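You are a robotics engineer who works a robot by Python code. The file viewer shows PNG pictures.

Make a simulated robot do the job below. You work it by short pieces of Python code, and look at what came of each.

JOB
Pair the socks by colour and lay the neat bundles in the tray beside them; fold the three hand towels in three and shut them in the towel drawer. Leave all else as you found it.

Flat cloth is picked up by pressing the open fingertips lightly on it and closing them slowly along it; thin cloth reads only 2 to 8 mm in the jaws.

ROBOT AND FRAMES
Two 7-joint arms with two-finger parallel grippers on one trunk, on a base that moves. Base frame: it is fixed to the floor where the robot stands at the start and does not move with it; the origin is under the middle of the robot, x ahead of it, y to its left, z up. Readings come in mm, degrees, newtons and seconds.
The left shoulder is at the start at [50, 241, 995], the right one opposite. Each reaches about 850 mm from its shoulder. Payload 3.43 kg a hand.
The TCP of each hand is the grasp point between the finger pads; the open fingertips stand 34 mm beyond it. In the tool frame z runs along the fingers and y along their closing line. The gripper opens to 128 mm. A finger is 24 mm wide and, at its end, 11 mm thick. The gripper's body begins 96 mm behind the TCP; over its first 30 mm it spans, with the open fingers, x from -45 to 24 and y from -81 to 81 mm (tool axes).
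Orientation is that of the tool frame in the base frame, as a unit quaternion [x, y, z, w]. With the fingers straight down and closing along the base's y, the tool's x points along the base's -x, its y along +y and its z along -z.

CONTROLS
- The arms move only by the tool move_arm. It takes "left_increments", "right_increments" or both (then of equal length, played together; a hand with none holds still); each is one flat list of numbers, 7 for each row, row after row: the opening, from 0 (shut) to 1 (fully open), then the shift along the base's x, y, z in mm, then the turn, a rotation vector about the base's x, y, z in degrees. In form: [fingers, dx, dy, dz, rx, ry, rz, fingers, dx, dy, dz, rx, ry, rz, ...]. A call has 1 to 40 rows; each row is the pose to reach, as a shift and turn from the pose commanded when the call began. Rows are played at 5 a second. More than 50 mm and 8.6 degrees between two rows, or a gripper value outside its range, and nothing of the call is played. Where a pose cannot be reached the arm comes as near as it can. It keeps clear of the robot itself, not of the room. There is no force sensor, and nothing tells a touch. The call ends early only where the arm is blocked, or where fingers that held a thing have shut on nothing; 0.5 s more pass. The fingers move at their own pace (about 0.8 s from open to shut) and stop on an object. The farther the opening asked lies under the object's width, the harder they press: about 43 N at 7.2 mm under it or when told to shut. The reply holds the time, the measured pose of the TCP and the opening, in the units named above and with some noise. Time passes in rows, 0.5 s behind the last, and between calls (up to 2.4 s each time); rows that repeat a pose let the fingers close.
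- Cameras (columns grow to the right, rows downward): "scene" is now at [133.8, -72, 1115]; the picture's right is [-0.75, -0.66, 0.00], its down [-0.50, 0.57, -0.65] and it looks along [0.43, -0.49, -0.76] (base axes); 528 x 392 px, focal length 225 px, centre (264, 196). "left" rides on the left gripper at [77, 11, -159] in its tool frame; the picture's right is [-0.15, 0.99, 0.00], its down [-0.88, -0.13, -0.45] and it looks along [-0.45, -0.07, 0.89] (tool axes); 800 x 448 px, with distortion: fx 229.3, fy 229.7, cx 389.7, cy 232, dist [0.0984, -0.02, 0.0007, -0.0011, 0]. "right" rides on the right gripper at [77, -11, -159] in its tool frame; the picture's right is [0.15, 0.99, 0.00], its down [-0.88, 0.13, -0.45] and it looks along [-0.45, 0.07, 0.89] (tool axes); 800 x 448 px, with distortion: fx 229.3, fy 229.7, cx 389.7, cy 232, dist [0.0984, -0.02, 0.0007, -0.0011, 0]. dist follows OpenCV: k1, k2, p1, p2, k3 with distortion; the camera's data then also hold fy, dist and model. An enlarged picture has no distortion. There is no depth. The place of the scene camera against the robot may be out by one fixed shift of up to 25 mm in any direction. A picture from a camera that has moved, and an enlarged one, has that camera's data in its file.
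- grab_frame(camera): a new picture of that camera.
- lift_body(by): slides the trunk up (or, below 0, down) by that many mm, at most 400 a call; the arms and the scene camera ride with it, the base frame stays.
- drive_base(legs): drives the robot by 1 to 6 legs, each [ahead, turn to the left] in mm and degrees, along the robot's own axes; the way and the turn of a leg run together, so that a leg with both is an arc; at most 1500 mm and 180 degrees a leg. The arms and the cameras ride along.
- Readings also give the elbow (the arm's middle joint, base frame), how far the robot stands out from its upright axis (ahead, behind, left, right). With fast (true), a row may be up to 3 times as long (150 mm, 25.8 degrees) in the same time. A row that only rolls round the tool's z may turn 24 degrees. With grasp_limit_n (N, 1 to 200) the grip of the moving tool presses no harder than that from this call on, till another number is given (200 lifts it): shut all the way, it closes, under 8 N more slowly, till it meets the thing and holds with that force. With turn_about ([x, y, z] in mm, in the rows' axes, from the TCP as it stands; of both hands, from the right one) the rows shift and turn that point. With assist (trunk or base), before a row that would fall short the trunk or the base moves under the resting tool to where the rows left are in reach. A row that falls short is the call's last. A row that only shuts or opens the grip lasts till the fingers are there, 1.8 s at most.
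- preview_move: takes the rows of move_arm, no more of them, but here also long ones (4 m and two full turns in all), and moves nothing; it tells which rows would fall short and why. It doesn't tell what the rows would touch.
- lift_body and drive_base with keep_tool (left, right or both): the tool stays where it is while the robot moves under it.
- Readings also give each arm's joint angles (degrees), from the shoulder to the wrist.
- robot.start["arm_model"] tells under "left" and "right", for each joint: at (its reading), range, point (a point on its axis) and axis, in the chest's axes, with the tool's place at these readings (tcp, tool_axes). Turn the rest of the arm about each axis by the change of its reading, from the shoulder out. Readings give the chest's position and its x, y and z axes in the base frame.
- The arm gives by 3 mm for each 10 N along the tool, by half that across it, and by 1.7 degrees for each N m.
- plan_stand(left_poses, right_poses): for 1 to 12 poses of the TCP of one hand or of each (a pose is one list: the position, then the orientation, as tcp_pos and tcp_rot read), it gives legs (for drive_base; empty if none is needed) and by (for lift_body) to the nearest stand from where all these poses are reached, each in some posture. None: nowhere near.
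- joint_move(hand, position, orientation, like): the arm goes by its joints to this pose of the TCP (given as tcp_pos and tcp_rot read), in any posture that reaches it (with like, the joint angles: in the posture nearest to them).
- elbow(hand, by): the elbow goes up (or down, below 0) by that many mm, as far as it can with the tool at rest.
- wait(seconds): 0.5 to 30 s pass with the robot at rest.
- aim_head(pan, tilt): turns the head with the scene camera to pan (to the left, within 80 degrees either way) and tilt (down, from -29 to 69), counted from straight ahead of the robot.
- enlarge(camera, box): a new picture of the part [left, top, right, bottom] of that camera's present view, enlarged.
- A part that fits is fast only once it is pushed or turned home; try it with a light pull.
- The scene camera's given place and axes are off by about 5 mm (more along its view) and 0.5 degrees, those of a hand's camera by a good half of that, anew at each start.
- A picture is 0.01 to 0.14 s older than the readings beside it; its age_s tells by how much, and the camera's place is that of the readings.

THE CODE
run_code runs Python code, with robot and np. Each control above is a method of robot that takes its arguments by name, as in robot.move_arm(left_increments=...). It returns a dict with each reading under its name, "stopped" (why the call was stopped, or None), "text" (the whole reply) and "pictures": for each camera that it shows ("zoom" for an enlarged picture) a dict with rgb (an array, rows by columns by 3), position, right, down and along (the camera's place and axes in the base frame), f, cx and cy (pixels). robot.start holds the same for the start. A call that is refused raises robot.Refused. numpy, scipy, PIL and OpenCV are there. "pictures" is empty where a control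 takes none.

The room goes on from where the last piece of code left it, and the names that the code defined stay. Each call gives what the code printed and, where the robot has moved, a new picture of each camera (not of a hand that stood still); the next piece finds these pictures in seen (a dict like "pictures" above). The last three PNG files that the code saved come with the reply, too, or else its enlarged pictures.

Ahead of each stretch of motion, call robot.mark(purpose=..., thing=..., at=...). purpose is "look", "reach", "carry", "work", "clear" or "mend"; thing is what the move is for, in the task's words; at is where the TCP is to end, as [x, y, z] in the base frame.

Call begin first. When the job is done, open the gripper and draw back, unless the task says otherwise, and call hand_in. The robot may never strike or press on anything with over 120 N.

Request:
begin()

```text
The code runs in /workdir/runs/start0.
time_s: 0.0
left_tcp_pos: [435.9, -62.0, 1014.4]
left_tcp_rot: [0.0, 1.0, 0.0, 0.0]
left_grip_width: 128.0
left_joint angles: [132.1, -6.0, -105.2, 57.8, -44.8, 97.7, -119.0]
left_elbow: [281.0, 190.0, 1196.0]
right_tcp_pos: [332.4, -421.7, 851.9]
right_tcp_rot: [0.001, 1.0, 0.002, -0.001]
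right_grip_width: 128.0
right_joint angles: [9.3, 104.9, -0.4, 118.0, 107.5, -91.1, 26.9]
right_elbow: [57.0, -541.0, 1077.0]
trunk travel left (down, up): [-166.0, 235.0]
robot x, y, heading: [-3.3, 1.2, 0.1]
stands out: [480.0, 280.0, 300.0, 610.0]
chest position: [0.0, -0.0, 995.0]
chest axes: [[1.0, 0.0, 0.0], [0.0, 1.0, 0.0], [0.0, 0.0, 1.0]]
head pan, tilt: [-48.5, 49.4]
at 0 s; pictures: scene, right, left
```

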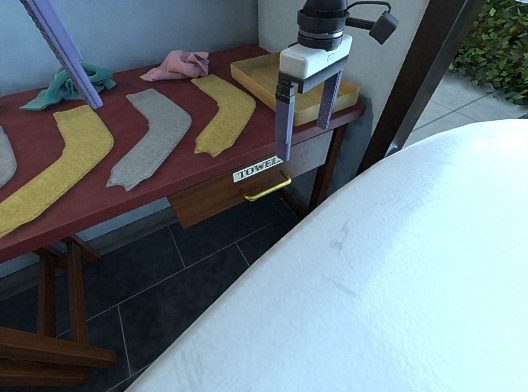

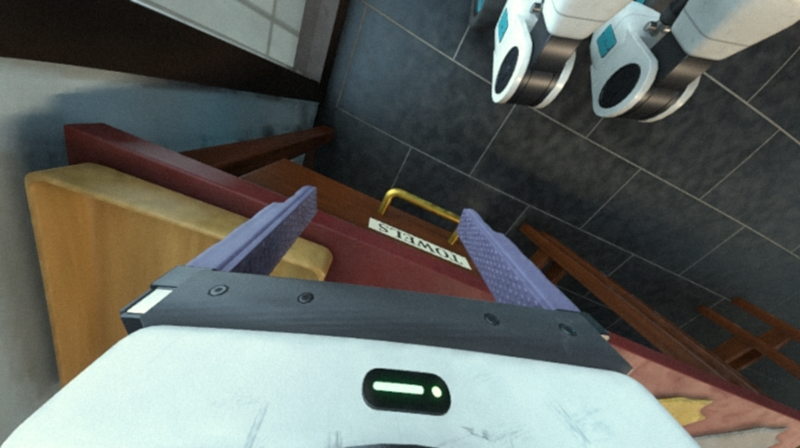

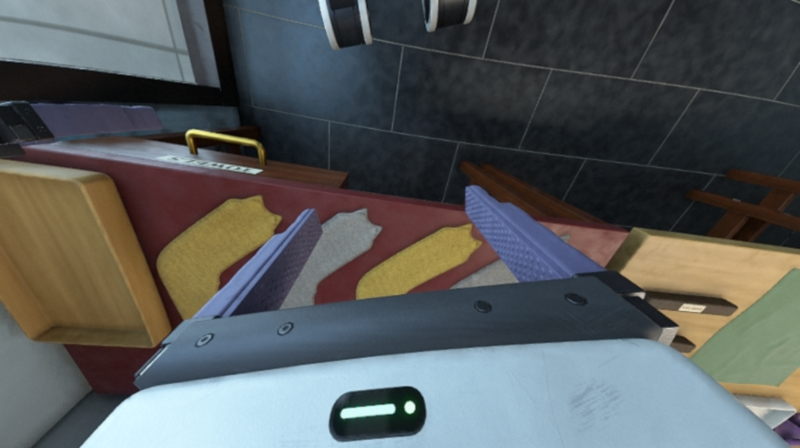

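```python
import numpy as np, cv2, json
from PIL import Image
print(robot.start.keys())
print(robot.start['arm_model'])
for k,v in robot.start['pictures'].items():
    print(k,{a:b for a,b in v.items() if a!='rgb'})
robot.mark(purpose="look", thing="table", at=[435.9,-62,1014.4])
r=robot.aim_head(pan=0,tilt=42)
print(r['text'])
```

```text
dict_keys(['stopped', 'text', 'time_s', 'left_tcp_pos', 'left_tcp_rot', 'left_grip_width', 'left_joint angles', 'left_elbow', 'right_tcp_pos', 'right_tcp_rot', 'right_grip_width', 'right_joint angles', 'right_elbow', 'trunk travel left (down, up)', 'robot x, y, heading', 'stands out', 'chest position', 'chest axes', 'head pan, tilt', 'pictures', 'arm_model'])
{'left': {'at': [132.06, -5.98, -105.2, 57.77, -44.76, 97.73, -118.95], 'range': [[-66.0, 170.0], [-23.0, 147.0], [-147.0, 147.0], [2.0, 144.0], [-164.0, 164.0], [-115.0, 115.0], [-172.0, 172.0]], 'point': [[50.0, 176.8, 0.0], [50.0, 241.2, 0.0], [118.7, 231.5, 62.0], [280.9, 189.6, 201.3], [338.4, 114.8, 228.2], [436.1, -62.1, 255.5], [436.1, -62.1, 200.5]], 'axis': [[0.0, -1.0, 0.0], [-0.6699, 0.0, 0.7425], [-0.7384, 0.1042, -0.6662], [0.6667, 0.2608, -0.6982], [-0.4792, 0.8675, -0.1337], [0.8753, 0.4835, -0.0005], [0.0009, -0.0006, 1.0]], 'slides': [False, False, False, False, False, False, False], 'tcp': [435.9, -62.0, 19.5], 'tool_axes': [[-1.0, 0.0007, 0.0009], [0.0007, 1.0, 0.0006], [-0.0009, 0.0006, -1.0]]}, 'right': {'at': [9.32, 104.88, -0.43, 117.97, 107.46, -91.08, 26.92], 'range': [[-66.0, 170.0], [-23.0, 147.0], [-147.0, 147.0], [2.0, 144.0], [-164.0, 164.0], [-115.0, 115.0], [-172.0, 172.0]], 'point': [[50.0, -176.7, 0.0], [50.0, -241.1, 0.0], [46.1, -331.0, 23.6], [56.9, -540.8, 81.7], [151.0, -514.5, 89.3], [333.0, -422.4, 93.0], [332.9, -422.3, 38.0]], 'axis': [[0.0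, -1.0, 0.0], [-0.9868, 0.0, -0.162], [-0.0416, -0.9665, 0.2534], [-0.1492, 0.2568, 0.9549], [0.8921, 0.4516, 0.0179], [0.4517, -0.8922, -0.0038], [-0.0025, 0.0029, -1.0]], 'slides': [False, False, False, False, False, False, False], 'tcp': [332.4, -421.7, -143.0], 'tool_axes': [[-1.0, 0.0012, 0.0025], [0.0012, 1.0, 0.0029], [-0.0025, 0.0029, -1.0]]}}
scene {'position': array([ 133.8,  -72. , 1115. ]), 'right': array([-0.7488, -0.6628,  0.    ]), 'down': array([-0.5029,  0.5681, -0.6514]), 'along': array([ 0.4318, -0.4878, -0.7587]), 'f': 224.8, 'cx': 264.0, 'cy': 196.0, 'age_s': 0.108}
right {'position': array([ 255.1, -433.6, 1011.1]), 'right': array([-0.144 ,  0.9896,  0.0042]), 'down': array([0.8814, 0.1264, 0.455 ]), 'along': array([ 0.4497,  0.0692, -0.8905]), 'f': 229.3, 'cx': 389.7, 'cy': 232.0, 'fy': 229.7, 'dist': array([ 0.0984, -0.02  ,  0.0007, -0.0011,  0.    ]), 'model': 'radial', 'age_s': 0.119}
left {'position': array([ 358.9,  -51.5, 1173.7]), 'right': array([0.1484, 0.9889, 0.0018]), 'down': array([ 0.88  , -0.1329,  0.4559]), 'along': array([ 0.4511, -0.066 , -0.8901]), 'f': 229.3, 'cx': 389.7, 'cy': 232.0, 'fy': 229.7, 'dist': array([ 0.0984, -0.02  ,  0.0007, -0.0011,  0.    ]), 'model': 'radial', 'age_s': 0.097}
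time_s: 1.6
left_tcp_pos: [435.9, -62.0, 1014.4]
left_tcp_rot: [0.0, 1.0, 0.0, 0.0]
left_grip_width: 128.0
left_joint angles: [132.1, -6.0, -105.2, 57.8, -44.8, 97.7, -119.0]
left_elbow: [281.0, 190.0, 1196.0]
right_tcp_pos: [332.4, -421.7, 852.0]
right_tcp_rot: [0.001, 1.0, 0.002, -0.001]
right_grip_width: 128.0
right_joint angles: [9.3, 104.9, -0.4, 118.0, 107.5, -91.1, 26.9]
right_elbow: [57.0, -541.0, 1077.0]
trunk travel left (down, up): [-166.0, 235.0]
robot x, y, heading: [-3.3, 1.2, 0.1]
stands out: [480.0, 280.0, 300.0, 610.0]
chest position: [0.0, -0.0, 995.0]
chest axes: [[1.0, 0.0, 0.0], [0.0, 1.0, 0.0], [0.0, 0.0, 1.0]]
head pan, tilt: [0.1, 42.0]
at 2 s; pictures: scene
```

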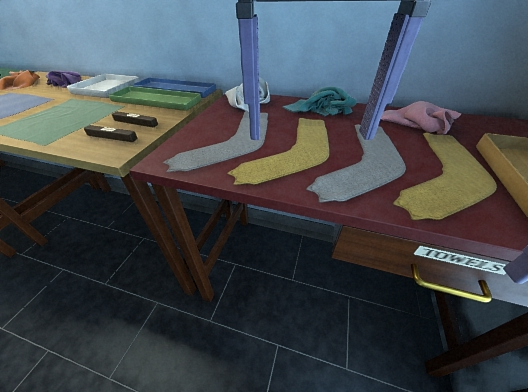

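```python
import os
def save(p,name,scale=1):
    im=Image.fromarray(np.asarray(p['rgb']).astype(np.uint8))
    if scale!=1: im=im.resize((int(im.width*scale),int(im.height*scale)),Image.LANCZOS)
    im.save(name)
def meta(p): return {a:b for a,b in p.items() if a!='rgb'}
P={}
P['s0']=robot.start['pictures']['scene']; P['l0']=robot.start['pictures']['left']; P['r0']=robot.start['pictures']['right']
P['s1']=seen['scene']
print(meta(P['s1']))
z=robot.enlarge(camera='scene',box=[0,40,240,200]); print(z['text']); P['z1']=z['pictures']['zoom']; print(meta(P['z1']),P['z1']['rgb'].shape); save(P['z1'],'a.png')
z=robot.enlarge(camera='scene',box=[150,60,350,210]);P['z2']=z['pictures']['zoom'];save(P['z2'],'b.png')
z=robot.enlarge(camera='scene',box=[300,70,528,240]);P['z3']=z['pictures']['zoom'];save(P['z3'],'c.png')
```

```text
{'position': array([1.7480e+02, 1.0000e-01, 1.1279e+03]), 'right': array([ 0.0012, -1.    ,  0.    ]), 'down': array([-0.6696, -0.0008, -0.7427]), 'along': array([ 0.7427,  0.0009, -0.6696]), 'f': 224.8, 'cx': 264.0, 'cy': 196.0, 'age_s': 0.108}
2.20 times; it has an f, cx and cy of its own
{'position': array([1.7480e+02, 1.0000e-01, 1.1279e+03]), 'right': array([ 0.0012, -1.    ,  0.    ]), 'down': array([-0.6696, -0.0008, -0.7427]), 'along': array([ 0.7427,  0.0009, -0.6696]), 'f': 494.6, 'cx': 580.8, 'cy': 363.2, 'age_s': 0.108} (392, 528, 3)
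at 2 s; pictures: a.png, b.png, c.png
```

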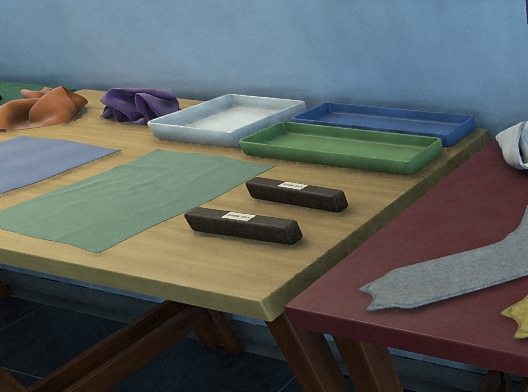

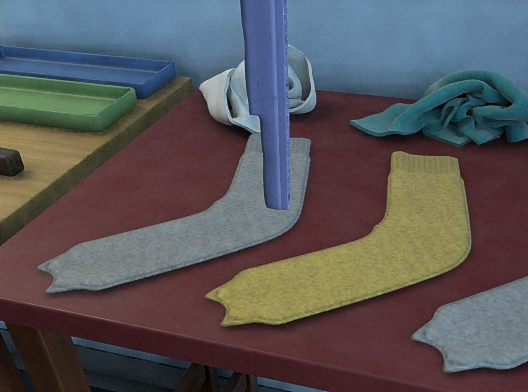

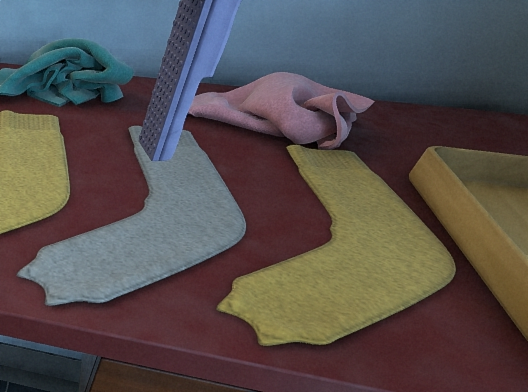

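```python
robot.mark(purpose="look", thing="hand towels", at=[435.9,-62,1014.4])
r=robot.aim_head(pan=50,tilt=33)
P['s2']=r['pictures']['scene']; print(meta(P['s2']))
save(P['s2'],'a.png',2)
```

```text
Traceback (most recent call last):
  File "code3", line 4, in <module>
    P['s2']=r['pictures']['scene']; print(meta(P['s2']))
            ~~~~~~~~~~~~~^^^^^^^^^
KeyError: 'scene'
at 3 s; pictures: scene
```

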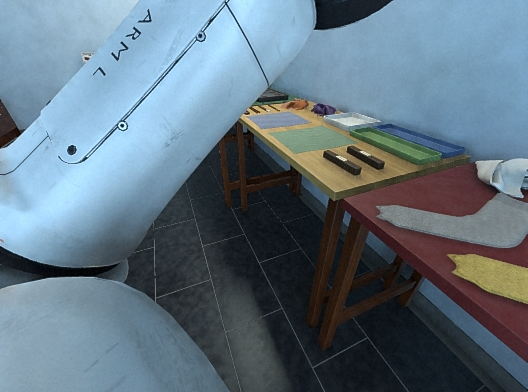

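```python
P['s2']=seen['scene']; print(meta(P['s2']))
def zoom(cam,box,name=None):
    z=robot.enlarge(camera=cam,box=box)['pictures']['zoom']
    if name: save(z,name)
    return z
P['z4']=zoom('scene',[220,70,340,160],'a.png')
P['z5']=zoom('scene',[280,100,420,205],'b.png')
P['z6']=zoom('scene',[230,85,300,135],'c.png')
```

```text
{'position': array([ 142.8,   86.4, 1145. ]), 'right': array([ 0.7646, -0.6445,  0.    ]), 'down': array([-0.3515, -0.4171, -0.8381]), 'along': array([ 0.5402,  0.6409, -0.5455]), 'f': 224.8, 'cx': 264.0, 'cy': 196.0, 'age_s': 0.095}
at 3 s; pictures: a.png, b.png, c.png
```

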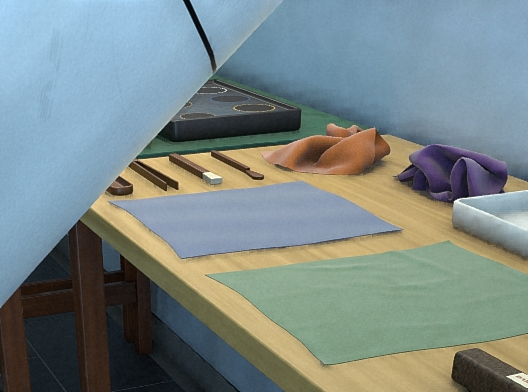

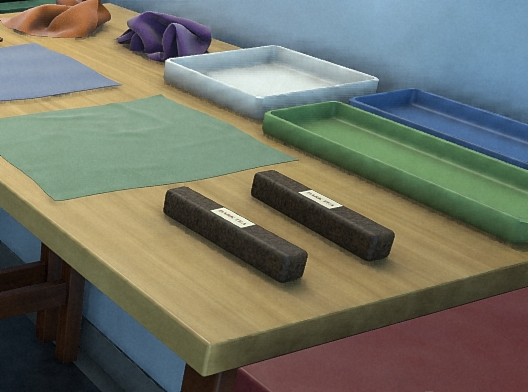

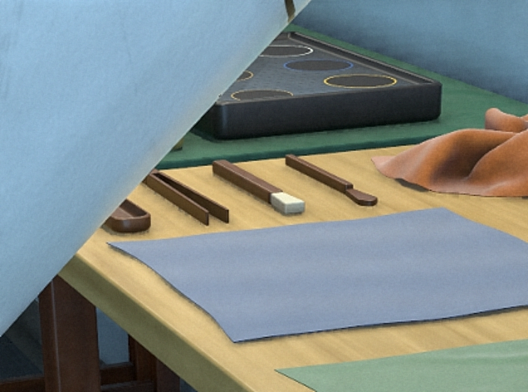

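```python
from scipy.spatial.transform import Rotation as R
def ray(p,u,v):
    f=p['f']; fy=p.get('fy',f)
    x=(u-p['cx'])/f; y=(v-p['cy'])/fy
    if 'dist' in p and p['dist'] is not None:
        K=np.array([[f,0,p['cx']],[0,fy,p['cy']],[0,0,1]])
        x,y=cv2.undistortPointsIter(np.array([[[u,v]]],float),K,np.array(p['dist']),None,None,(cv2.TERM_CRITERIA_COUNT|cv2.TERM_CRITERIA_EPS,60,1e-9))[0,0]
    d=np.array(p['along'])+x*np.array(p['right'])+y*np.array(p['down'])
    return np.array(p['position'],float), d/np.linalg.norm(d)
def onz(p,u,v,z):
    o,d=ray(p,u,v); return o+d*(z-o[2])/d[2]
def proj(p,X):
    X=np.asarray(X,float)-np.array(p['position'])
    z=X@np.array(p['along']); x=X@np.array(p['right'])/z; y=X@np.array(p['down'])/z
    if 'dist' in p and p['dist'] is not None:
        k1,k2,p1,p2,k3=p['dist']; r2=x*x+y*y; c=1+k1*r2+k2*r2*r2+k3*r2**3
        x,y=x*c+2*p1*x*y+p2*(r2+2*x*x), y*c+p1*(r2+2*y*y)+2*p2*x*y
        x=np.where(r2>4.2,-1e3,x)
    x=np.where(z<=0,-1e3,x)
    return np.stack([p['cx']+p['f']*x,p['cy']+p.get('fy',p['f'])*y],-1)
def tri(*obs):
    A=np.zeros((3,3));b=np.zeros(3);rs=[]
    for p,u,v in obs:
        o,d=ray(p,u,v);M=np.eye(3)-np.outer(d,d);A+=M;b+=M@o;rs.append((o,M))
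    X=np.linalg.solve(A,b)
    return X.round(1),[round(float(np.linalg.norm(M@(X-o))),1) for o,M in rs]
robot.mark(purpose="look", thing="socks and towels", at=[435.9,-62,1014.4])
r=robot.aim_head(pan=-15,tilt=42)
P['s3']=robot.grab_frame(camera='scene')['pictures']['scene']
P['l1']=robot.grab_frame(camera='left')['pictures']['left']
P['r1']=robot.grab_frame(camera='right')['pictures']['right']
save(P['s3'],'a.png',3); save(P['l1'],'b.png',2); save(P['r1'],'c.png',2)
```

```text
at 5 s; pictures: scene, a.png, b.png, c.png
```

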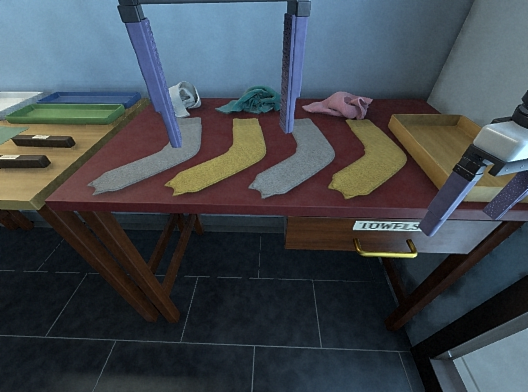

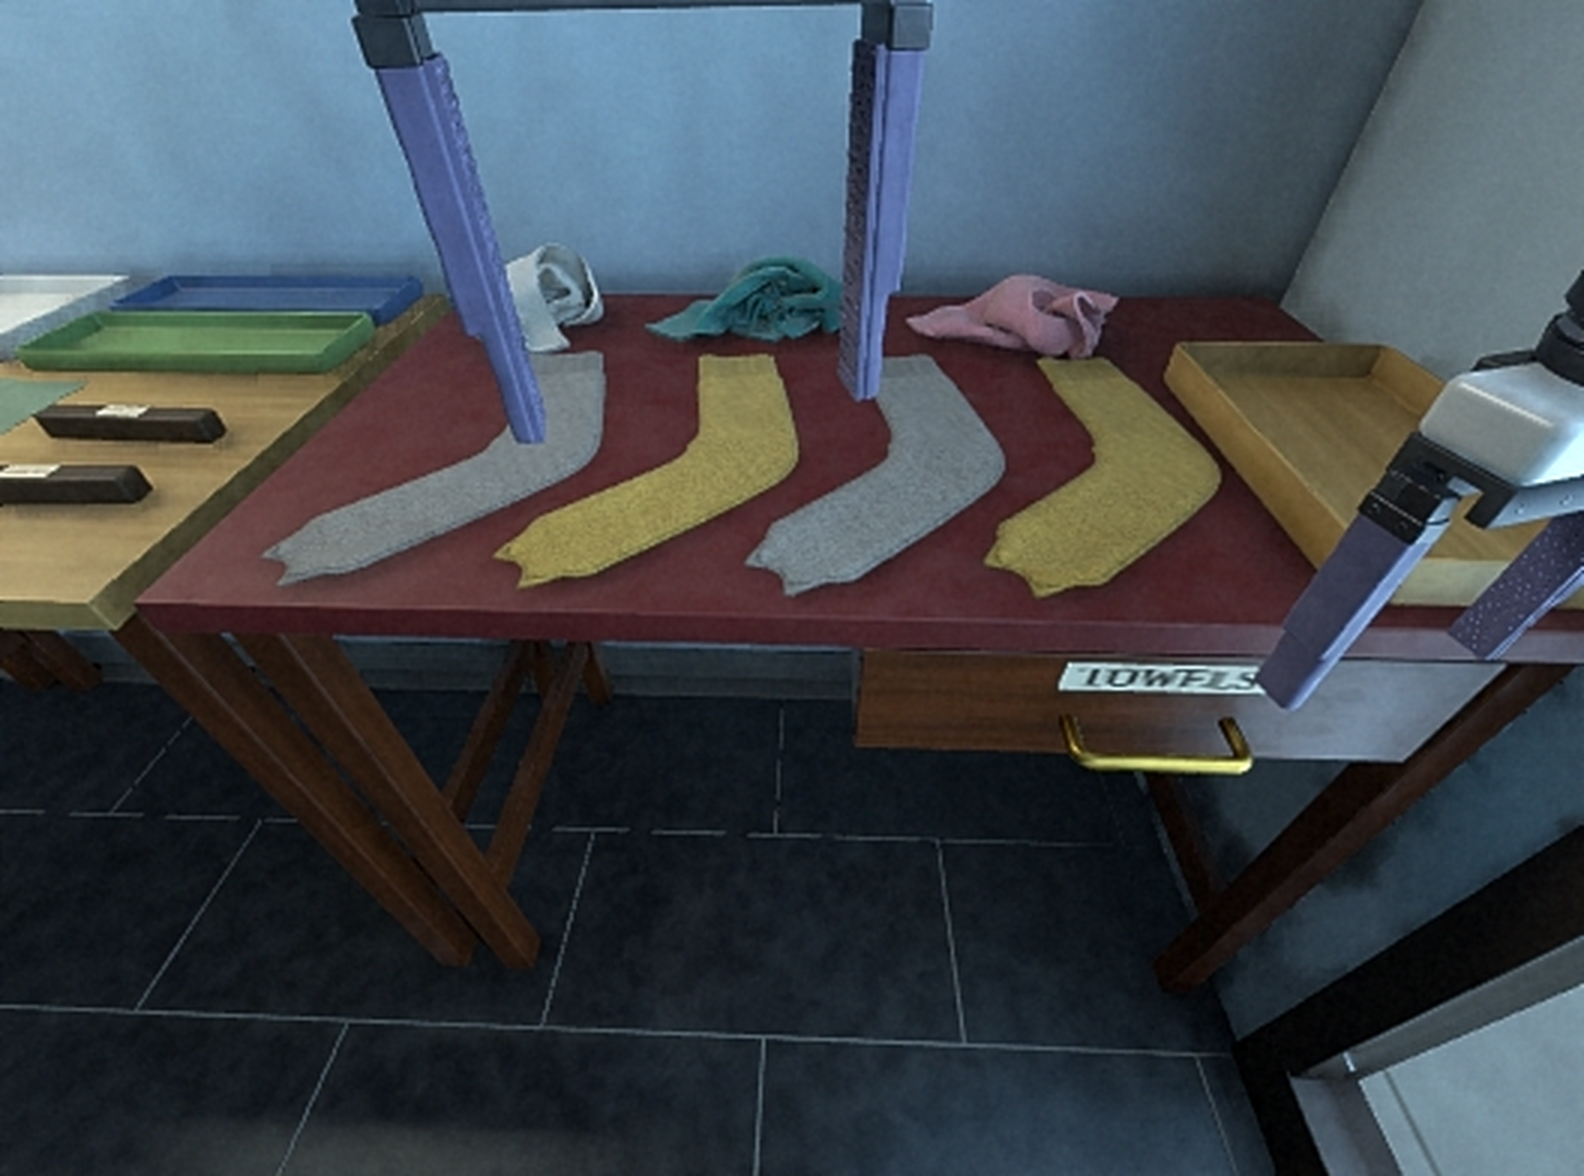

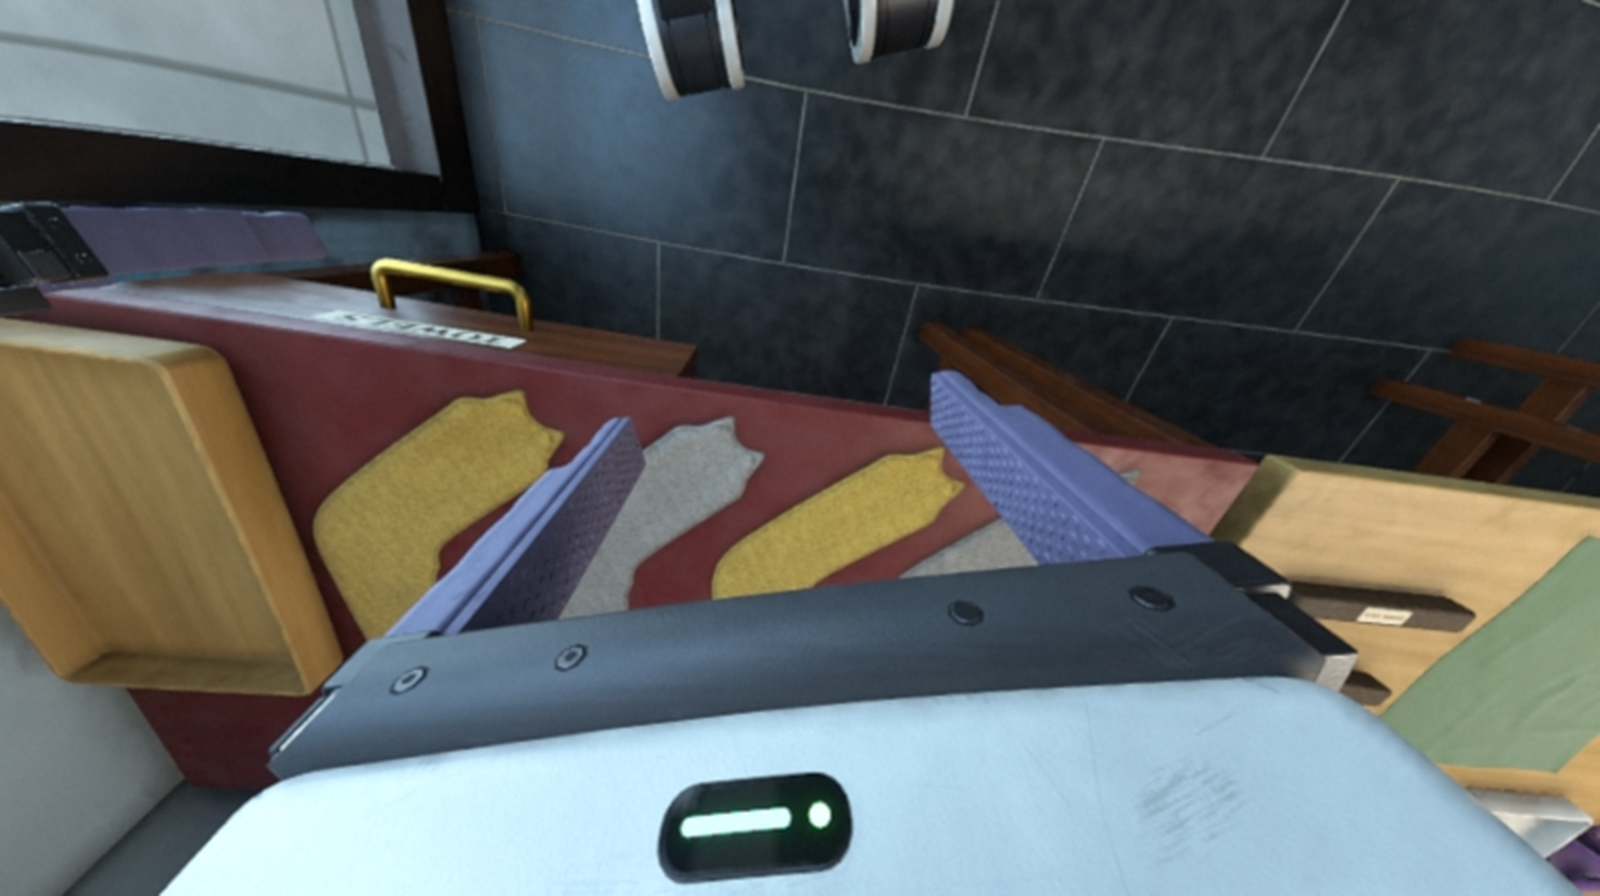

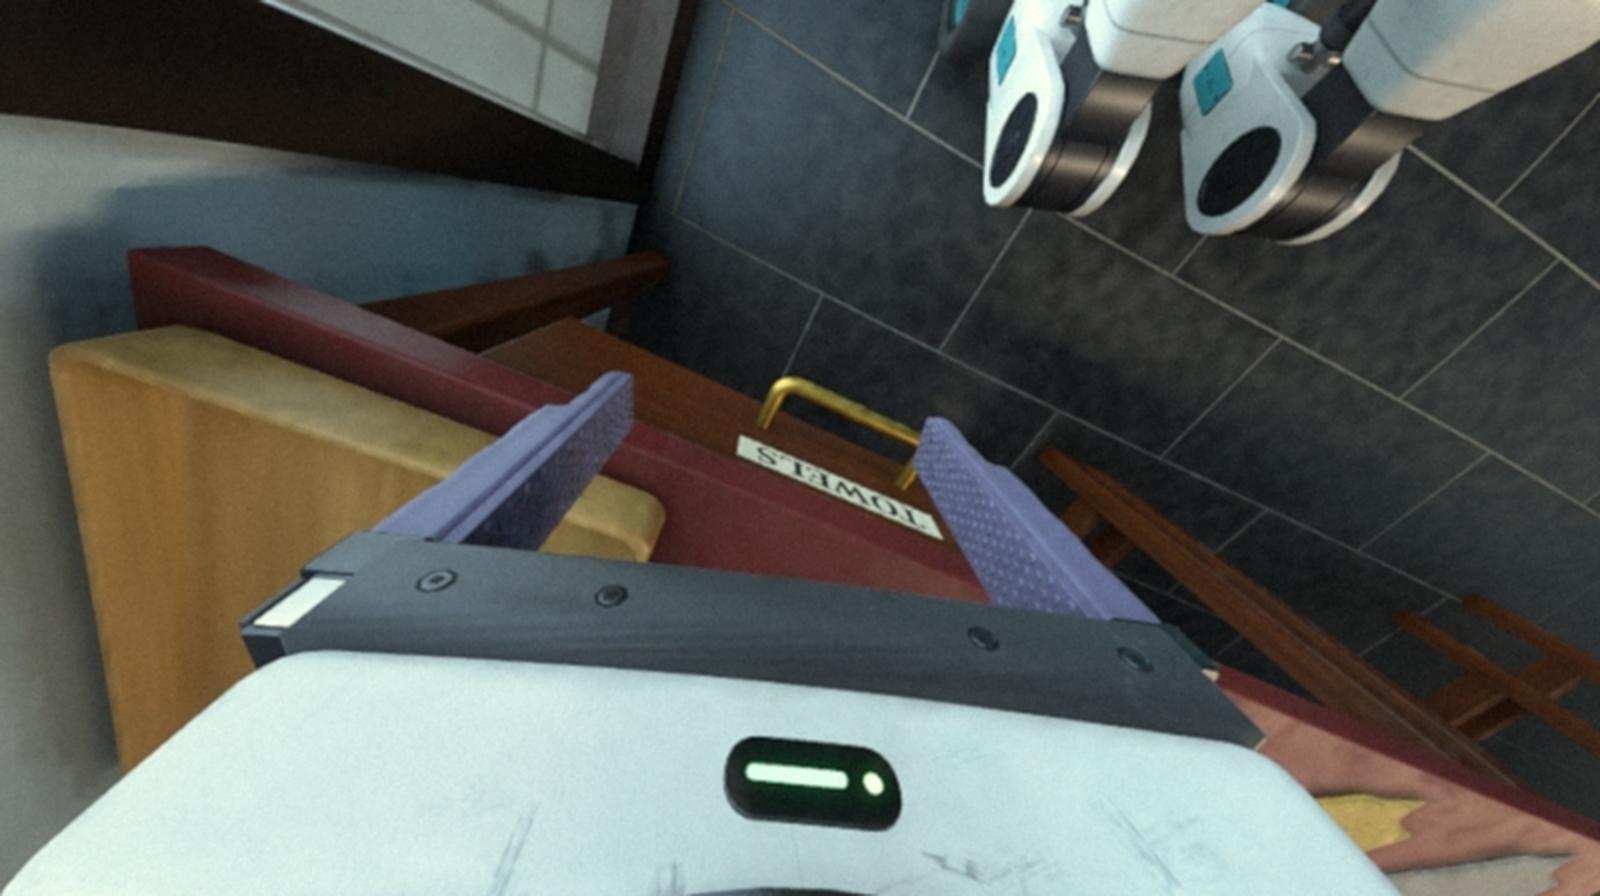

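```python
s,l,rr=P['s3'],P['l1'],P['r1']
def S(u,v): return (s,u/3,v/3)
def L(u,v): return (l,u/2,v/2)
def Rr(u,v): return (rr,u/2,v/2)
for n,o in dict(y2a=[S(985,563),L(564,437)],y2b=[S(1034,598),L(521,390)],g2a=[S(746,562),L(765,456)],g2b=[S(790,597),L(732,416)],
  y1a=[S(492,556),L(963,486)],y1b=[S(520,588),L(944,448),Rr(1426,802)],y1b2=[L(944,448),Rr(1426,802)],
  hR=[S(1228,720),L(387,307),Rr(763,427)],hR2=[L(387,307),Rr(763,427)],hL=[S(1066,718),L(526,330),Rr(903,486)],hL2=[L(526,330),Rr(903,486)],
  hRc=[S(1245,766),L(378,267),Rr(786,383)],hLc=[S(1082,762),L(520,288)],
  labTL=[S(1067,661),L(513,349),Rr(944,540)],drBL=[S(856,746),L(697,346)],drBR=[S(1403,762),Rr(570,317)],
  trayFL=[S(1180,343),L(305,694)],trayFR=[S(1385,346),L(66,680)],tblFR=[S(1250,297),L(188,785)],trayNL=[L(165,366),Rr(650,562)]).items():
    print(n,*tri(*o))
```

```text
y2a [ 484.  -247.3  827.7] [2.0, 2.0]
y2b [ 442.  -262.   829.2] [0.8, 0.8]
g2a [522.6 -88.  832.6] [0.5, 0.5]
g2b [ 485.7 -109.1  827.8] [0.8, 0.8]
y1a [579.   78.3 828.2] [2.9, 2.9]
y1b [555.6  65.6 807.1] [6.7, 4.5, 3.7]
y1b2 [555.1  66.9 802.2] [1.8, 1.8]
hR [ 383.  -423.9  709.2] [6.5, 5.5, 3.3]
hR2 [ 382.3 -425.2  700.6] [1.4, 1.4]
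hL [ 418.6 -311.   704.9] [6.5, 4.2, 3.6]
hL2 [ 417.2 -311.   699.1] [0.9, 0.9]
hRc [ 349.8 -413.   705.1] [4.3, 2.9, 2.6]
hLc [ 377.9 -288.9  724.5] [1.9, 1.9]
labTL [ 425.  -296.8  764.3] [8.3, 4.7, 5.0]
drBL [ 456.  -153.6  685.8] [1.2, 1.2]
drBR [ 335.9 -566.8  673.9] [2.8, 2.8]
trayFL [ 673.  -527.   876.2] [6.1, 6.1]
trayFR [ 627.4 -715.1  869.6] [8.2, 8.2]
tblFR [ 777.8 -706.1  869.4] [2.8, 2.8]
trayNL [ 394.3 -470.   844.2] [2.1, 2.1]
at 5 s; pictures: none, as the robot has not moved
```

```python
def fingerpts(pos,quat,w):
    Rm=R.from_quat(quat).as_matrix(); out=[]
    for sy in (1,-1):
        for x in (-12,12):
            for y in (w/2,w/2+11):
                out.append(np.array(pos)+Rm@np.array([x,sy*y,34]))
    return np.array(out)
def draw(p,pts,scale=1,name='a.png',col=(255,0,0),r=2):
    im=cv2.resize(np.asarray(p['rgb']).astype(np.uint8),None,fx=scale,fy=scale,interpolation=cv2.INTER_CUBIC)
    for q in proj(p,pts):
        if abs(q[0])<3000: cv2.circle(im,(int(q[0]*scale),int(q[1]*scale)),r,col,-1)
    Image.fromarray(im).save(name)
st=robot.start
fl=fingerpts(st['left_tcp_pos'],st['left_tcp_rot'],128); fr=fingerpts(st['right_tcp_pos'],st['right_tcp_rot'],128)
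P['z7']=zoom('scene',[140,100,310,160]); draw(P['z7'],fl,2,'a.png')
P['z8']=zoom('scene',[410,180,528,250]); draw(P['z8'],fr,2,'b.png')
P['z9']=zoom('left',[280,160,520,260]); draw(P['z9'],fl,1.5,'c.png')
print(fl, proj(P['z7'],fl)*2, fr, proj(P['z8'],fr)*2)
```

```text
[[ 447.9    2.   980.4]
 [ 447.9   13.   980.4]
 [ 423.9    2.   980.4]
 [ 423.9   13.   980.4]
 [ 447.9 -126.   980.4]
 [ 447.9 -137.   980.4]
 [ 423.9 -126.   980.4]
 [ 423.9 -137.   980.4]] [[293.30874207 496.51400897]
 [238.59718326 503.45261106]
 [294.93131767 556.17047138]
 [236.76991382 564.01137174]
 [876.17048166 422.59460748]
 [922.05682786 416.77523212]
 [911.25053752 473.08276602]
 [959.516506   466.57589679]] [[ 344.46034364 -357.58852467  818.13216261]
 [ 344.48238751 -346.58863467  818.17614034]
 [ 320.46043964 -357.54062096  818.18025832]
 [ 320.48248351 -346.54073096  818.22423605]
 [ 344.20383318 -485.58724468  817.62042168]
 [ 344.18178931 -496.58713468  817.57644394]
 [ 320.20392918 -485.53934096  817.66851739]
 [ 320.18188531 -496.53923096  817.62453965]] [[ 91.01701449 535.05817219]
 [ 44.15836201 546.25050844]
 [187.74687123 631.76293959]
 [139.28081196 644.01805806]
 [601.34908547 413.16375494]
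 [642.4102524  403.35616632]
 [714.03407053 498.6860591 ]
 [756.2558813  488.00986012]]
at 5 s; pictures: a.png, b.png, c.png
```

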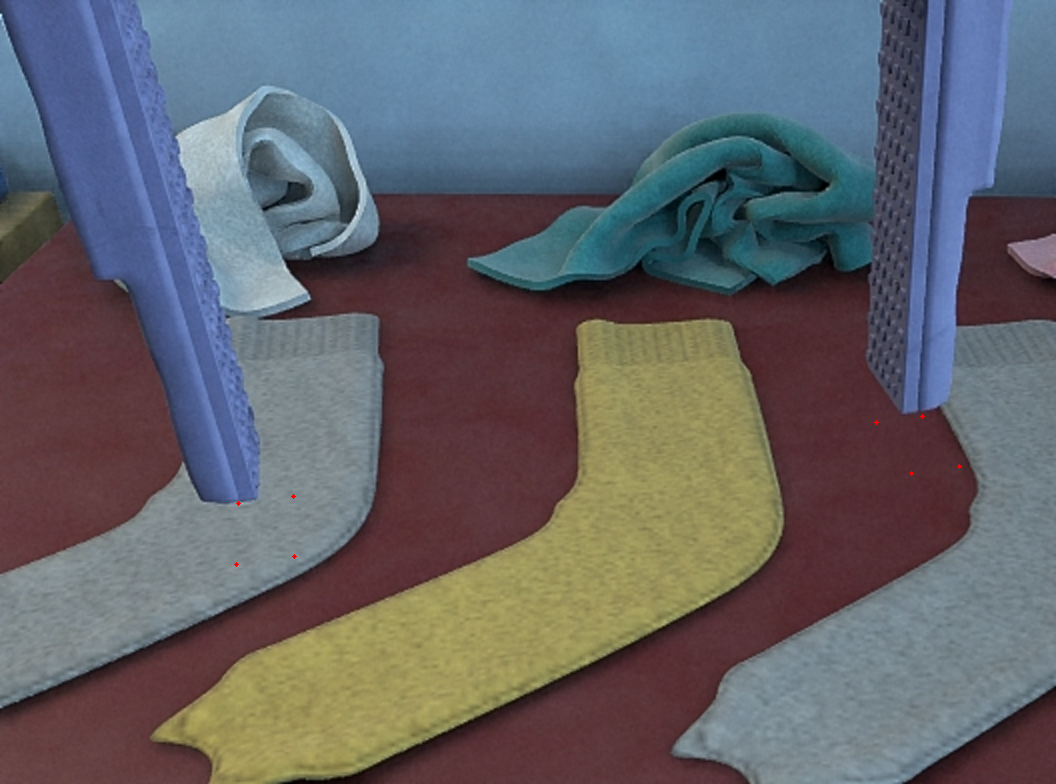

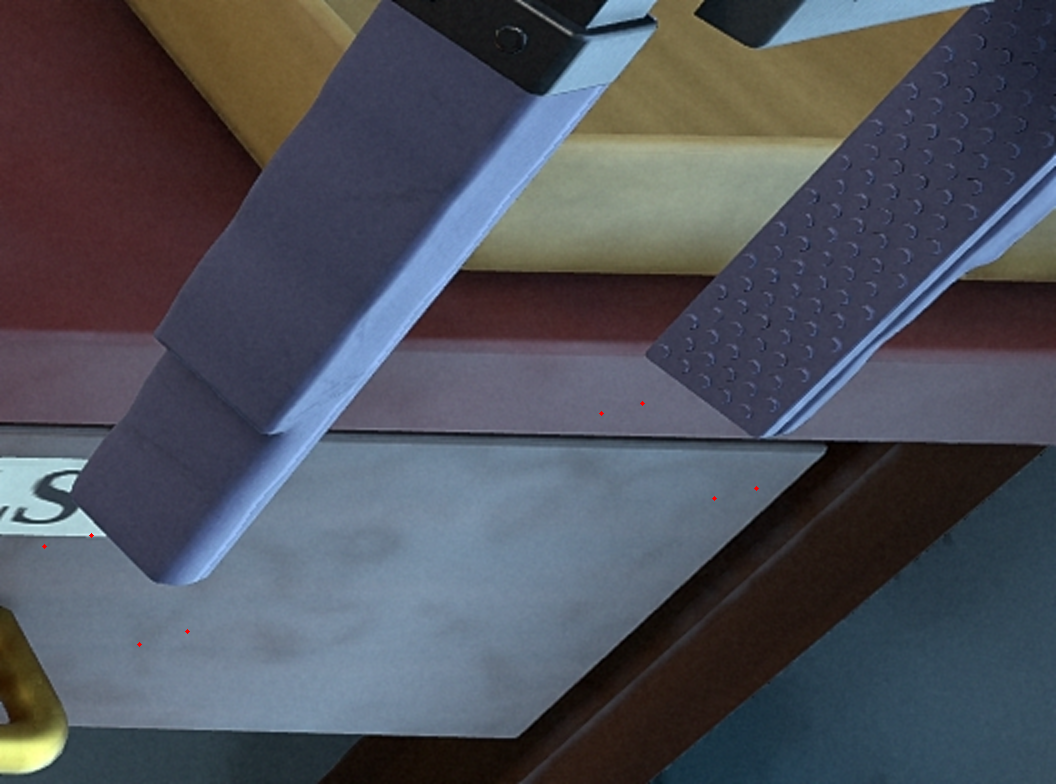

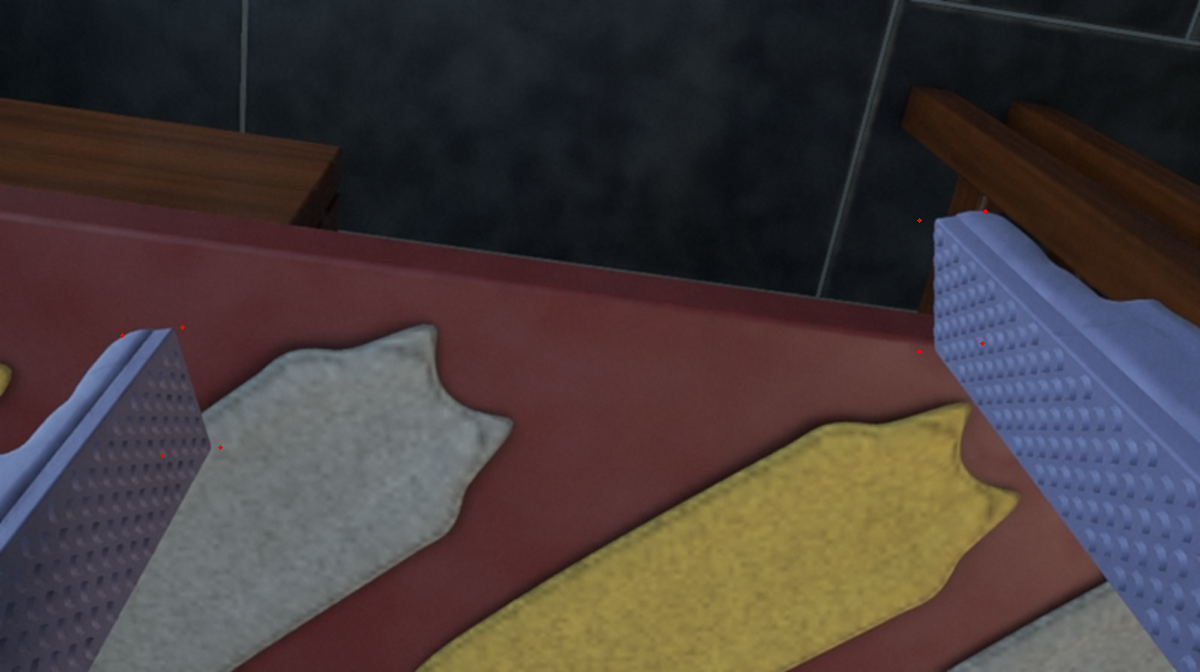

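```python
from scipy.optimize import least_squares
def corr(p,sh,rv):
    q=dict(p); q['position']=np.array(p['position'])+sh
    A=np.array([p['right'],p['down'],p['along']]).T
    A=A@R.from_rotvec(np.radians(rv)).as_matrix()
    q['right'],q['down'],q['along']=A.T
    return q
known=[(P['z7'],257,499,[423.9,4,980.4]),(P['z7'],868,359,[447.9,-128,980.4]),(P['z7'],903,412,[423.9,-128,980.4]),
(P['z8'],646,354,[344.2,-487.6,817.6]),(P['z8'],760,437,[320.2,-487.5,817.7]),(P['z8'],208,577,[320.5,-359.5,818.2])]
pairs=[[S(985,563),L(564,437)],[S(1034,598),L(521,390)],[S(746,562),L(765,456)],[S(790,597),L(732,416)],[S(492,556),L(963,486)],[S(520,588),L(944,448),Rr(1426,802)],[S(1228,720),L(387,307),Rr(763,427)],[S(1066,718),L(526,330),Rr(903,486)],[S(856,746),L(697,346)],[S(1403,762),Rr(570,317)]]
def tri0(obs):
    A=np.zeros((3,3));b=np.zeros(3);rs=[]
    for p,u,v in obs:
        o,d=ray(p,u,v);M=np.eye(3)-np.outer(d,d);A+=M;b+=M@o;rs.append((o,M))
    X=np.linalg.solve(A,b); return X,np.concatenate([M@(X-o) for o,M in rs])
def res(x):
    out=[]
    for p,u,v,X in known:
        o,d=ray(corr(p,x[:3],x[3:6]),u/2,v/2); X=np.array(X); out+=list((X-o)-d*((X-o)@d))
    for ob in pairs:
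        ob2=[(corr(p,x[:3],x[3:6]) if p is s else p,u,v) for p,u,v in ob]
        out+=list(tri0(ob2)[1]/2)
    return np.r_[out,x[3:6]/0.4]
f=least_squares(res,np.zeros(6)); print(f.x.round(2),np.abs(f.fun).max())
SH,RV=f.x[:3],f.x[3:]
def sc(p): return corr(p,SH,RV)
for ob in pairs:
    print(tri(*[(sc(p) if p is s else p,u,v) for p,u,v in ob]))
```

```text
[ -4.07  -5.63 -11.34  -0.21  -0.54   0.15] 1.3404360457498046
(array([ 493.5, -259.6,  801.9]), [0.1, 0.1])
(array([ 447.9, -273.7,  805.8]), [1.5, 1.5])
(array([535.3, -91.4, 806. ]), [1.1, 1.1])
(array([ 495. , -113.5,  802.5]), [1.0, 1.0])
(array([594.5,  85.2, 802.9]), [0.7, 0.7])
(array([554.5,  66. , 802.3]), [1.1, 2.0, 1.9])
(array([ 382.9, -424.9,  700.6]), [1.1, 1.8, 1.1])
(array([ 417.6, -310.6,  698.5]), [0.9, 1.2, 0.8])
(array([ 461.8, -158.7,  657.7]), [0.5, 0.5])
(array([ 339.2, -576.6,  649.9]), [0.6, 0.6])
at 5 s; pictures: none, as the robot has not moved
```

```python
ZT=799
s3=sc(P['s3'])
a=onz(s3,135/3,603/3,ZT); b=onz(s3,1300/3,624/3,ZT); c=onz(s3,1250/3,297/3,ZT); d=onz(s3,460/3,293/3,ZT)
print(a,b,c,d, np.degrees(np.arctan2(*(a-b)[[1,0]]))-90)
print(onz(P['r1'],129/2,251/2,ZT), onz(P['l1'],188/2,785/2,ZT))
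def ortho(p,x0,x1,y0,y1,z,sc_=1.0,name=None,grid=50,T=None):
    # picture up = +x, picture left = +y ; T: optional map from these coords to base
    xs=x1-(np.arange(int((x1-x0)*sc_))+.5)/sc_; ys=y1-(np.arange(int((y1-y0)*sc_))+.5)/sc_
    X,Y=np.meshgrid(xs,ys,indexing='ij'); pts=np.stack([X,Y,np.full_like(X,z)],-1)
    if T is not None: pts=T(pts)
    uv=proj(p,pts).astype(np.float32)-.5
    im=cv2.remap(np.asarray(p['rgb']).astype(np.uint8),uv[...,0].copy(),uv[...,1].copy(),cv2.INTER_CUBIC)
    raw=im.copy()
    if grid:
        ov=im.copy()
        for x in range(int(np.ceil(x0/grid)*grid),int(x1)+1,grid):
            v=int((x1-x)*sc_); cv2.line(ov,(0,v),(im.shape[1],v),(255,255,255),1)
        for y in range(int(np.ceil(y0/grid)*grid),int(y1)+1,grid):
            u=int((y1-y)*sc_); cv2.line(ov,(u,0),(u,im.shape[0]),(255,255,255),1)
        im=cv2.addWeighted(ov,.25,im,.75,0)
        for x in range(int(np.ceil(x0/grid)*grid),int(x1)+1,grid):
            cv2.putText(im,str(x),(2,int((x1-x)*sc_)-2),0,.4,(255,255,0),1)
        for y in range(int(np.ceil(y0/grid)*grid),int(y1)+1,grid):
            cv2.putText(im,str(y),(int((y1-y)*sc_)+2,12),0,.4,(255,255,0),1)
    if name: Image.fromarray(im).save(name)
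    return raw
_=ortho(s3,250,1150,-900,400,ZT,1.0,'a.png')
P['t1']=sc(zoom('scene',[155,70,225,122],'b.png'))
P['t3']=sc(zoom('scene',[295,75,385,135],'c.png'))
```

```text
[611.6709071  324.12842262 799.        ] [ 385.608571   -432.29742417  799.        ] [ 902.08271423 -847.45072817  799.        ] [1210.69341425  167.839284    799.        ] -16.639086387313625
[ 306.8918338  -676.13595123  799.        ] [ 872.10463189 -849.92787714  799.        ]
at 5 s; pictures: a.png, b.png, c.png
```

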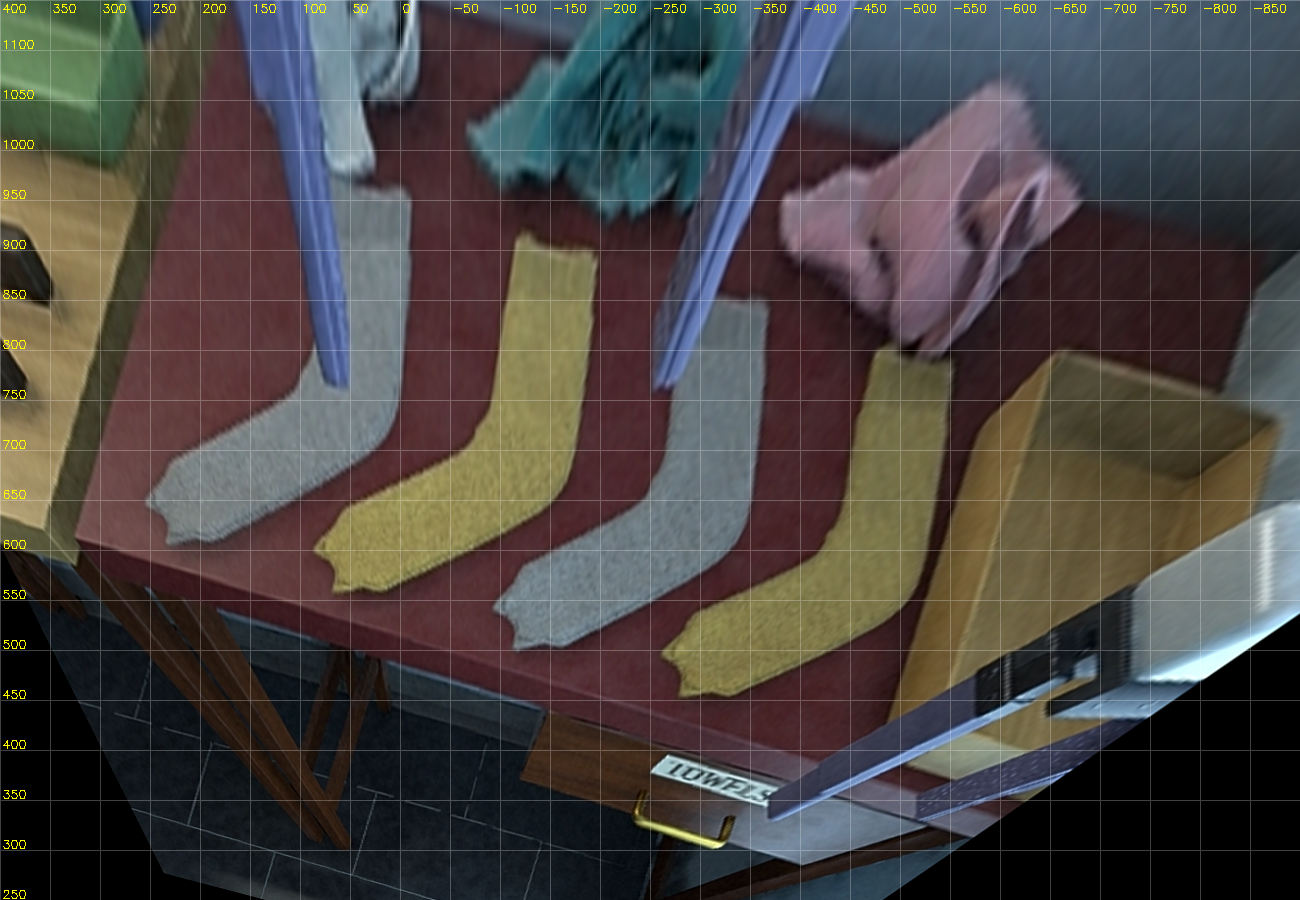

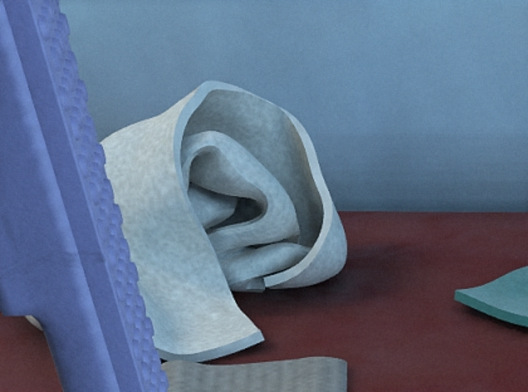

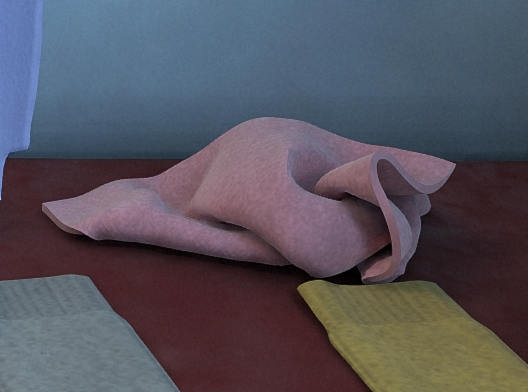

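```python
TH=np.radians(-16.95)
RT=R.from_euler('z',TH); MT=RT.as_matrix()
def T2B(p): return np.asarray(p,float)@MT.T
def B2T(p): return np.asarray(p,float)@MT
np.set_printoptions(precision=1,suppress=True,linewidth=160)
def SS(u,v): return (s3,u/3,v/3)
print('corners',B2T(a),B2T(b),B2T(c),B2T(d),B2T(onz(P['r1'],129/2,251/2,ZT)))
for n,o in dict(trayFL=[SS(1180,343),L(305,694)],trayFR=[SS(1385,346),L(66,680)],trayNL=[L(165,366),Rr(650,562)],
   hR=[SS(1228,720),L(387,307),Rr(763,427)],hL=[SS(1066,718),L(526,330),Rr(903,486)],hRc=[SS(1245,766),L(378,267),Rr(786,383)],hLc=[SS(1082,762),L(520,288)],
   drBL=[SS(856,746),L(697,346)],drBR=[SS(1403,762),Rr(570,317)],post=[SS(1235,1043),L(478,212),Rr(640,205)]).items():
    X,e=tri(*o); print(n,B2T(X),e)
print('trayNR',B2T(onz(rr,52/2,352/2,845)))
for n,o in dict(kneeR=[L(668,98),Rr(990,205)],kneeR2=[L(742,88),Rr(1078,216)],kneeL=[L(855,62),Rr(1200,233)],kneeL2=[L(940,45),Rr(1300,243)]).items():
    print(n,tri(*o))
print('floor pts',[B2T(onz(s3,u/3,v/3,0)) for u,v in [(1235,1043),(1300,1170),(1145,790),(527,968),(1165,990),(608,703)]])
print('floor pts L',[B2T(onz(l,u/2,v/2,0)) for u,v in [(478,212),(447,5)]],[B2T(onz(rr,u/2,v/2,0)) for u,v in [(640,205),(698,5)]])
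_=ortho(s3,400,1150,-620,560,ZT,1.2,'a.png',T=T2B)
print(robot.preview_move(right_increments=[1,50,100,50,0,0,0])['text'])
```

```text
corners [490.6 488.4 799. ] [ 494.9 -301.1  799. ] [1110.  -547.6  799. ] [1109.2  513.5  799. ] [ 490.7 -557.3  799. ]
trayFL [ 834.3 -333.8  847.7] [0.7, 0.7]
trayFR [ 840.1 -533.8  843.5] [1.3, 1.3]
trayNL [ 514.2 -334.6  844.2] [2.1, 2.1]
hR [ 490.1 -294.8  700.6] [1.1, 1.8, 1.1]
hL [ 490.  -175.4  698.5] [0.9, 1.2, 0.8]
hRc [ 454.6 -293.9  696.8] [2.0, 2.0, 0.7]
hLc [ 449.9 -174.9  701.2] [0.4, 0.4]
drBL [488.  -17.2 657.7] [0.5, 0.5]
drBR [ 492.6 -452.7  649.9] [0.6, 0.6]
post [ 452.1 -571.8   27.9] [7.7, 8.8, 4.9]
trayNR [ 509.9 -534.6  845. ]
kneeR (array([ 198.4, -180. ,  356.3]), [4.3, 4.3])
kneeR2 (array([200.8, -76.9, 363.6]), [1.5, 1.5])
kneeL (array([199.7,  75.3, 359.3]), [4.0, 4.0])
kneeL2 (array([201.1, 182.5, 370.5]), [1.0, 1.0])
floor pts [array([ 467.2, -585.5,    0. ]), array([ 331.6, -606.1,    0. ]), array([ 866.4, -597.6,    0. ]), array([526.3, 445.2,   0. ]), array([ 531.6, -512.1,    0. ]), array([1033.3,  444.1,    0. ])]
floor pts L [array([ 446., -583.,   -0.]), array([ 127. , -576.9,    0. ])] [array([ 455.2, -583.5,    0. ]), array([ 161.3, -574.3,    0. ])]
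every row is in reach
at 5 s; pictures: scene, a.png
```

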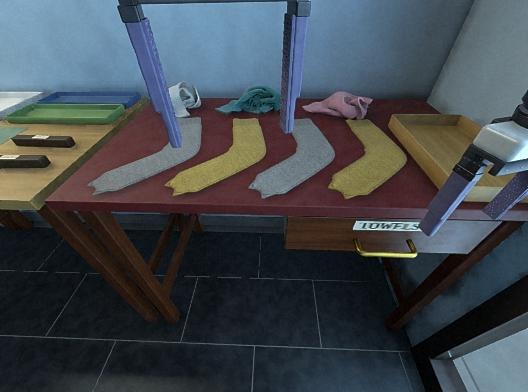

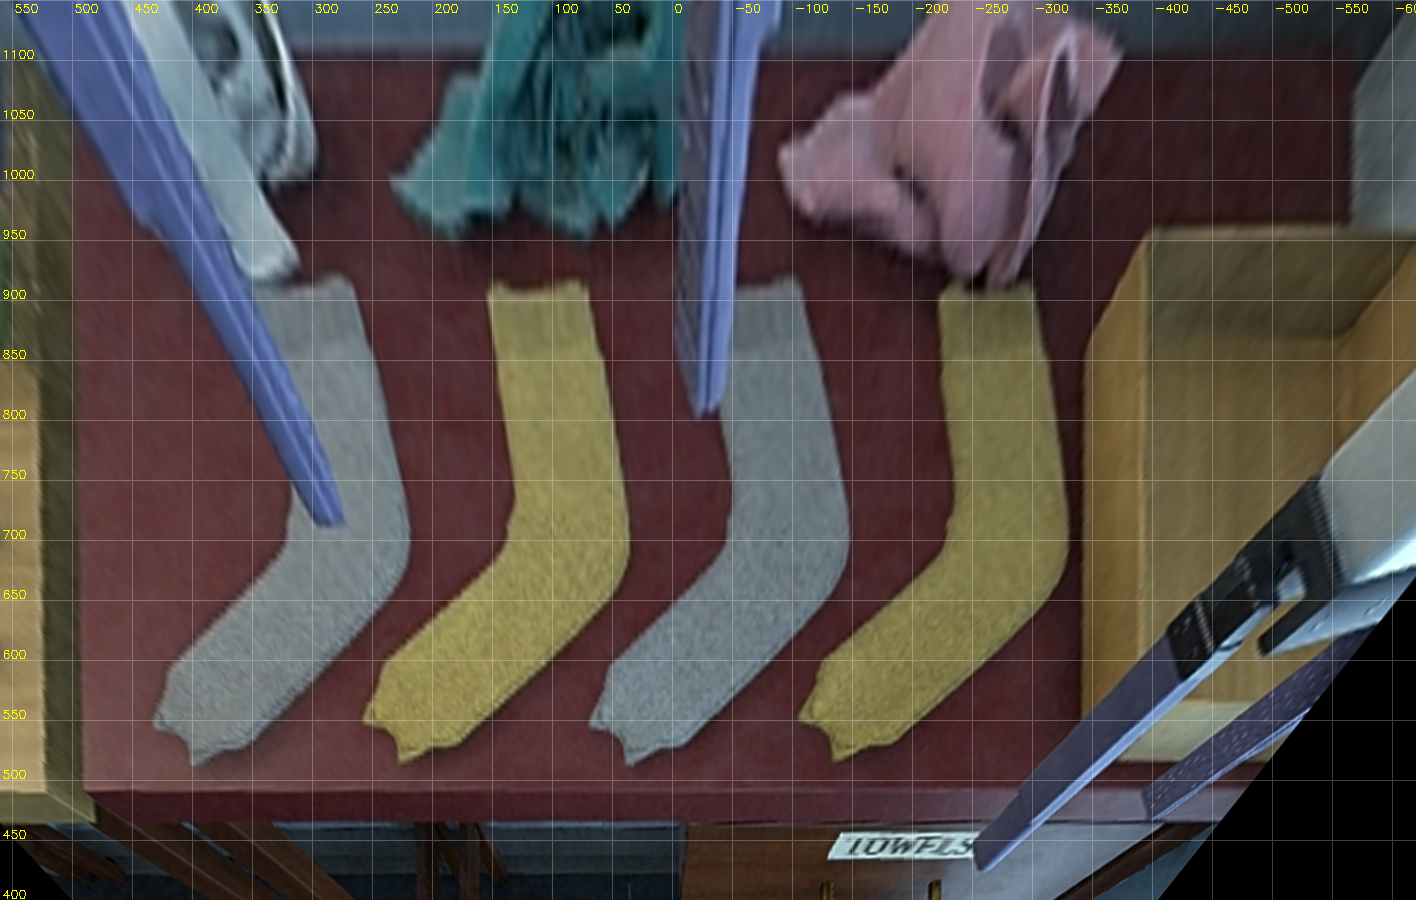

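```python
robot.mark(purpose="look", thing="floor in front of the table", at=[435.9,-62,1014.4])
r=robot.aim_head(pan=-5,tilt=69)
P['s4']=sc(robot.grab_frame(camera='scene')['pictures']['scene']); print(meta(P['s4']))
save(P['s4'],'a.png',2)
print(P['s4']['position'], [onz(P['s4'],264,391,z) for z in (800,600,360,100)])
```

```text
{'position': array([ 132.1,  -11.5, 1076.1]), 'right': array([-0.1, -1. , -0. ]), 'down': array([-0.9,  0.1, -0.4]), 'along': array([ 0.4, -0. , -0.9]), 'f': 224.8, 'cx': 264.0, 'cy': 196.0, 'age_s': 0.113}
[ 132.1  -11.5 1076.1] [array([ 33.4,  -0.2, 800. ]), array([-38.2,   8.1, 600. ]), array([-124.,   18.,  360.]), array([-217.1,   28.7,  100. ])]
at 6 s; pictures: scene, a.png
```

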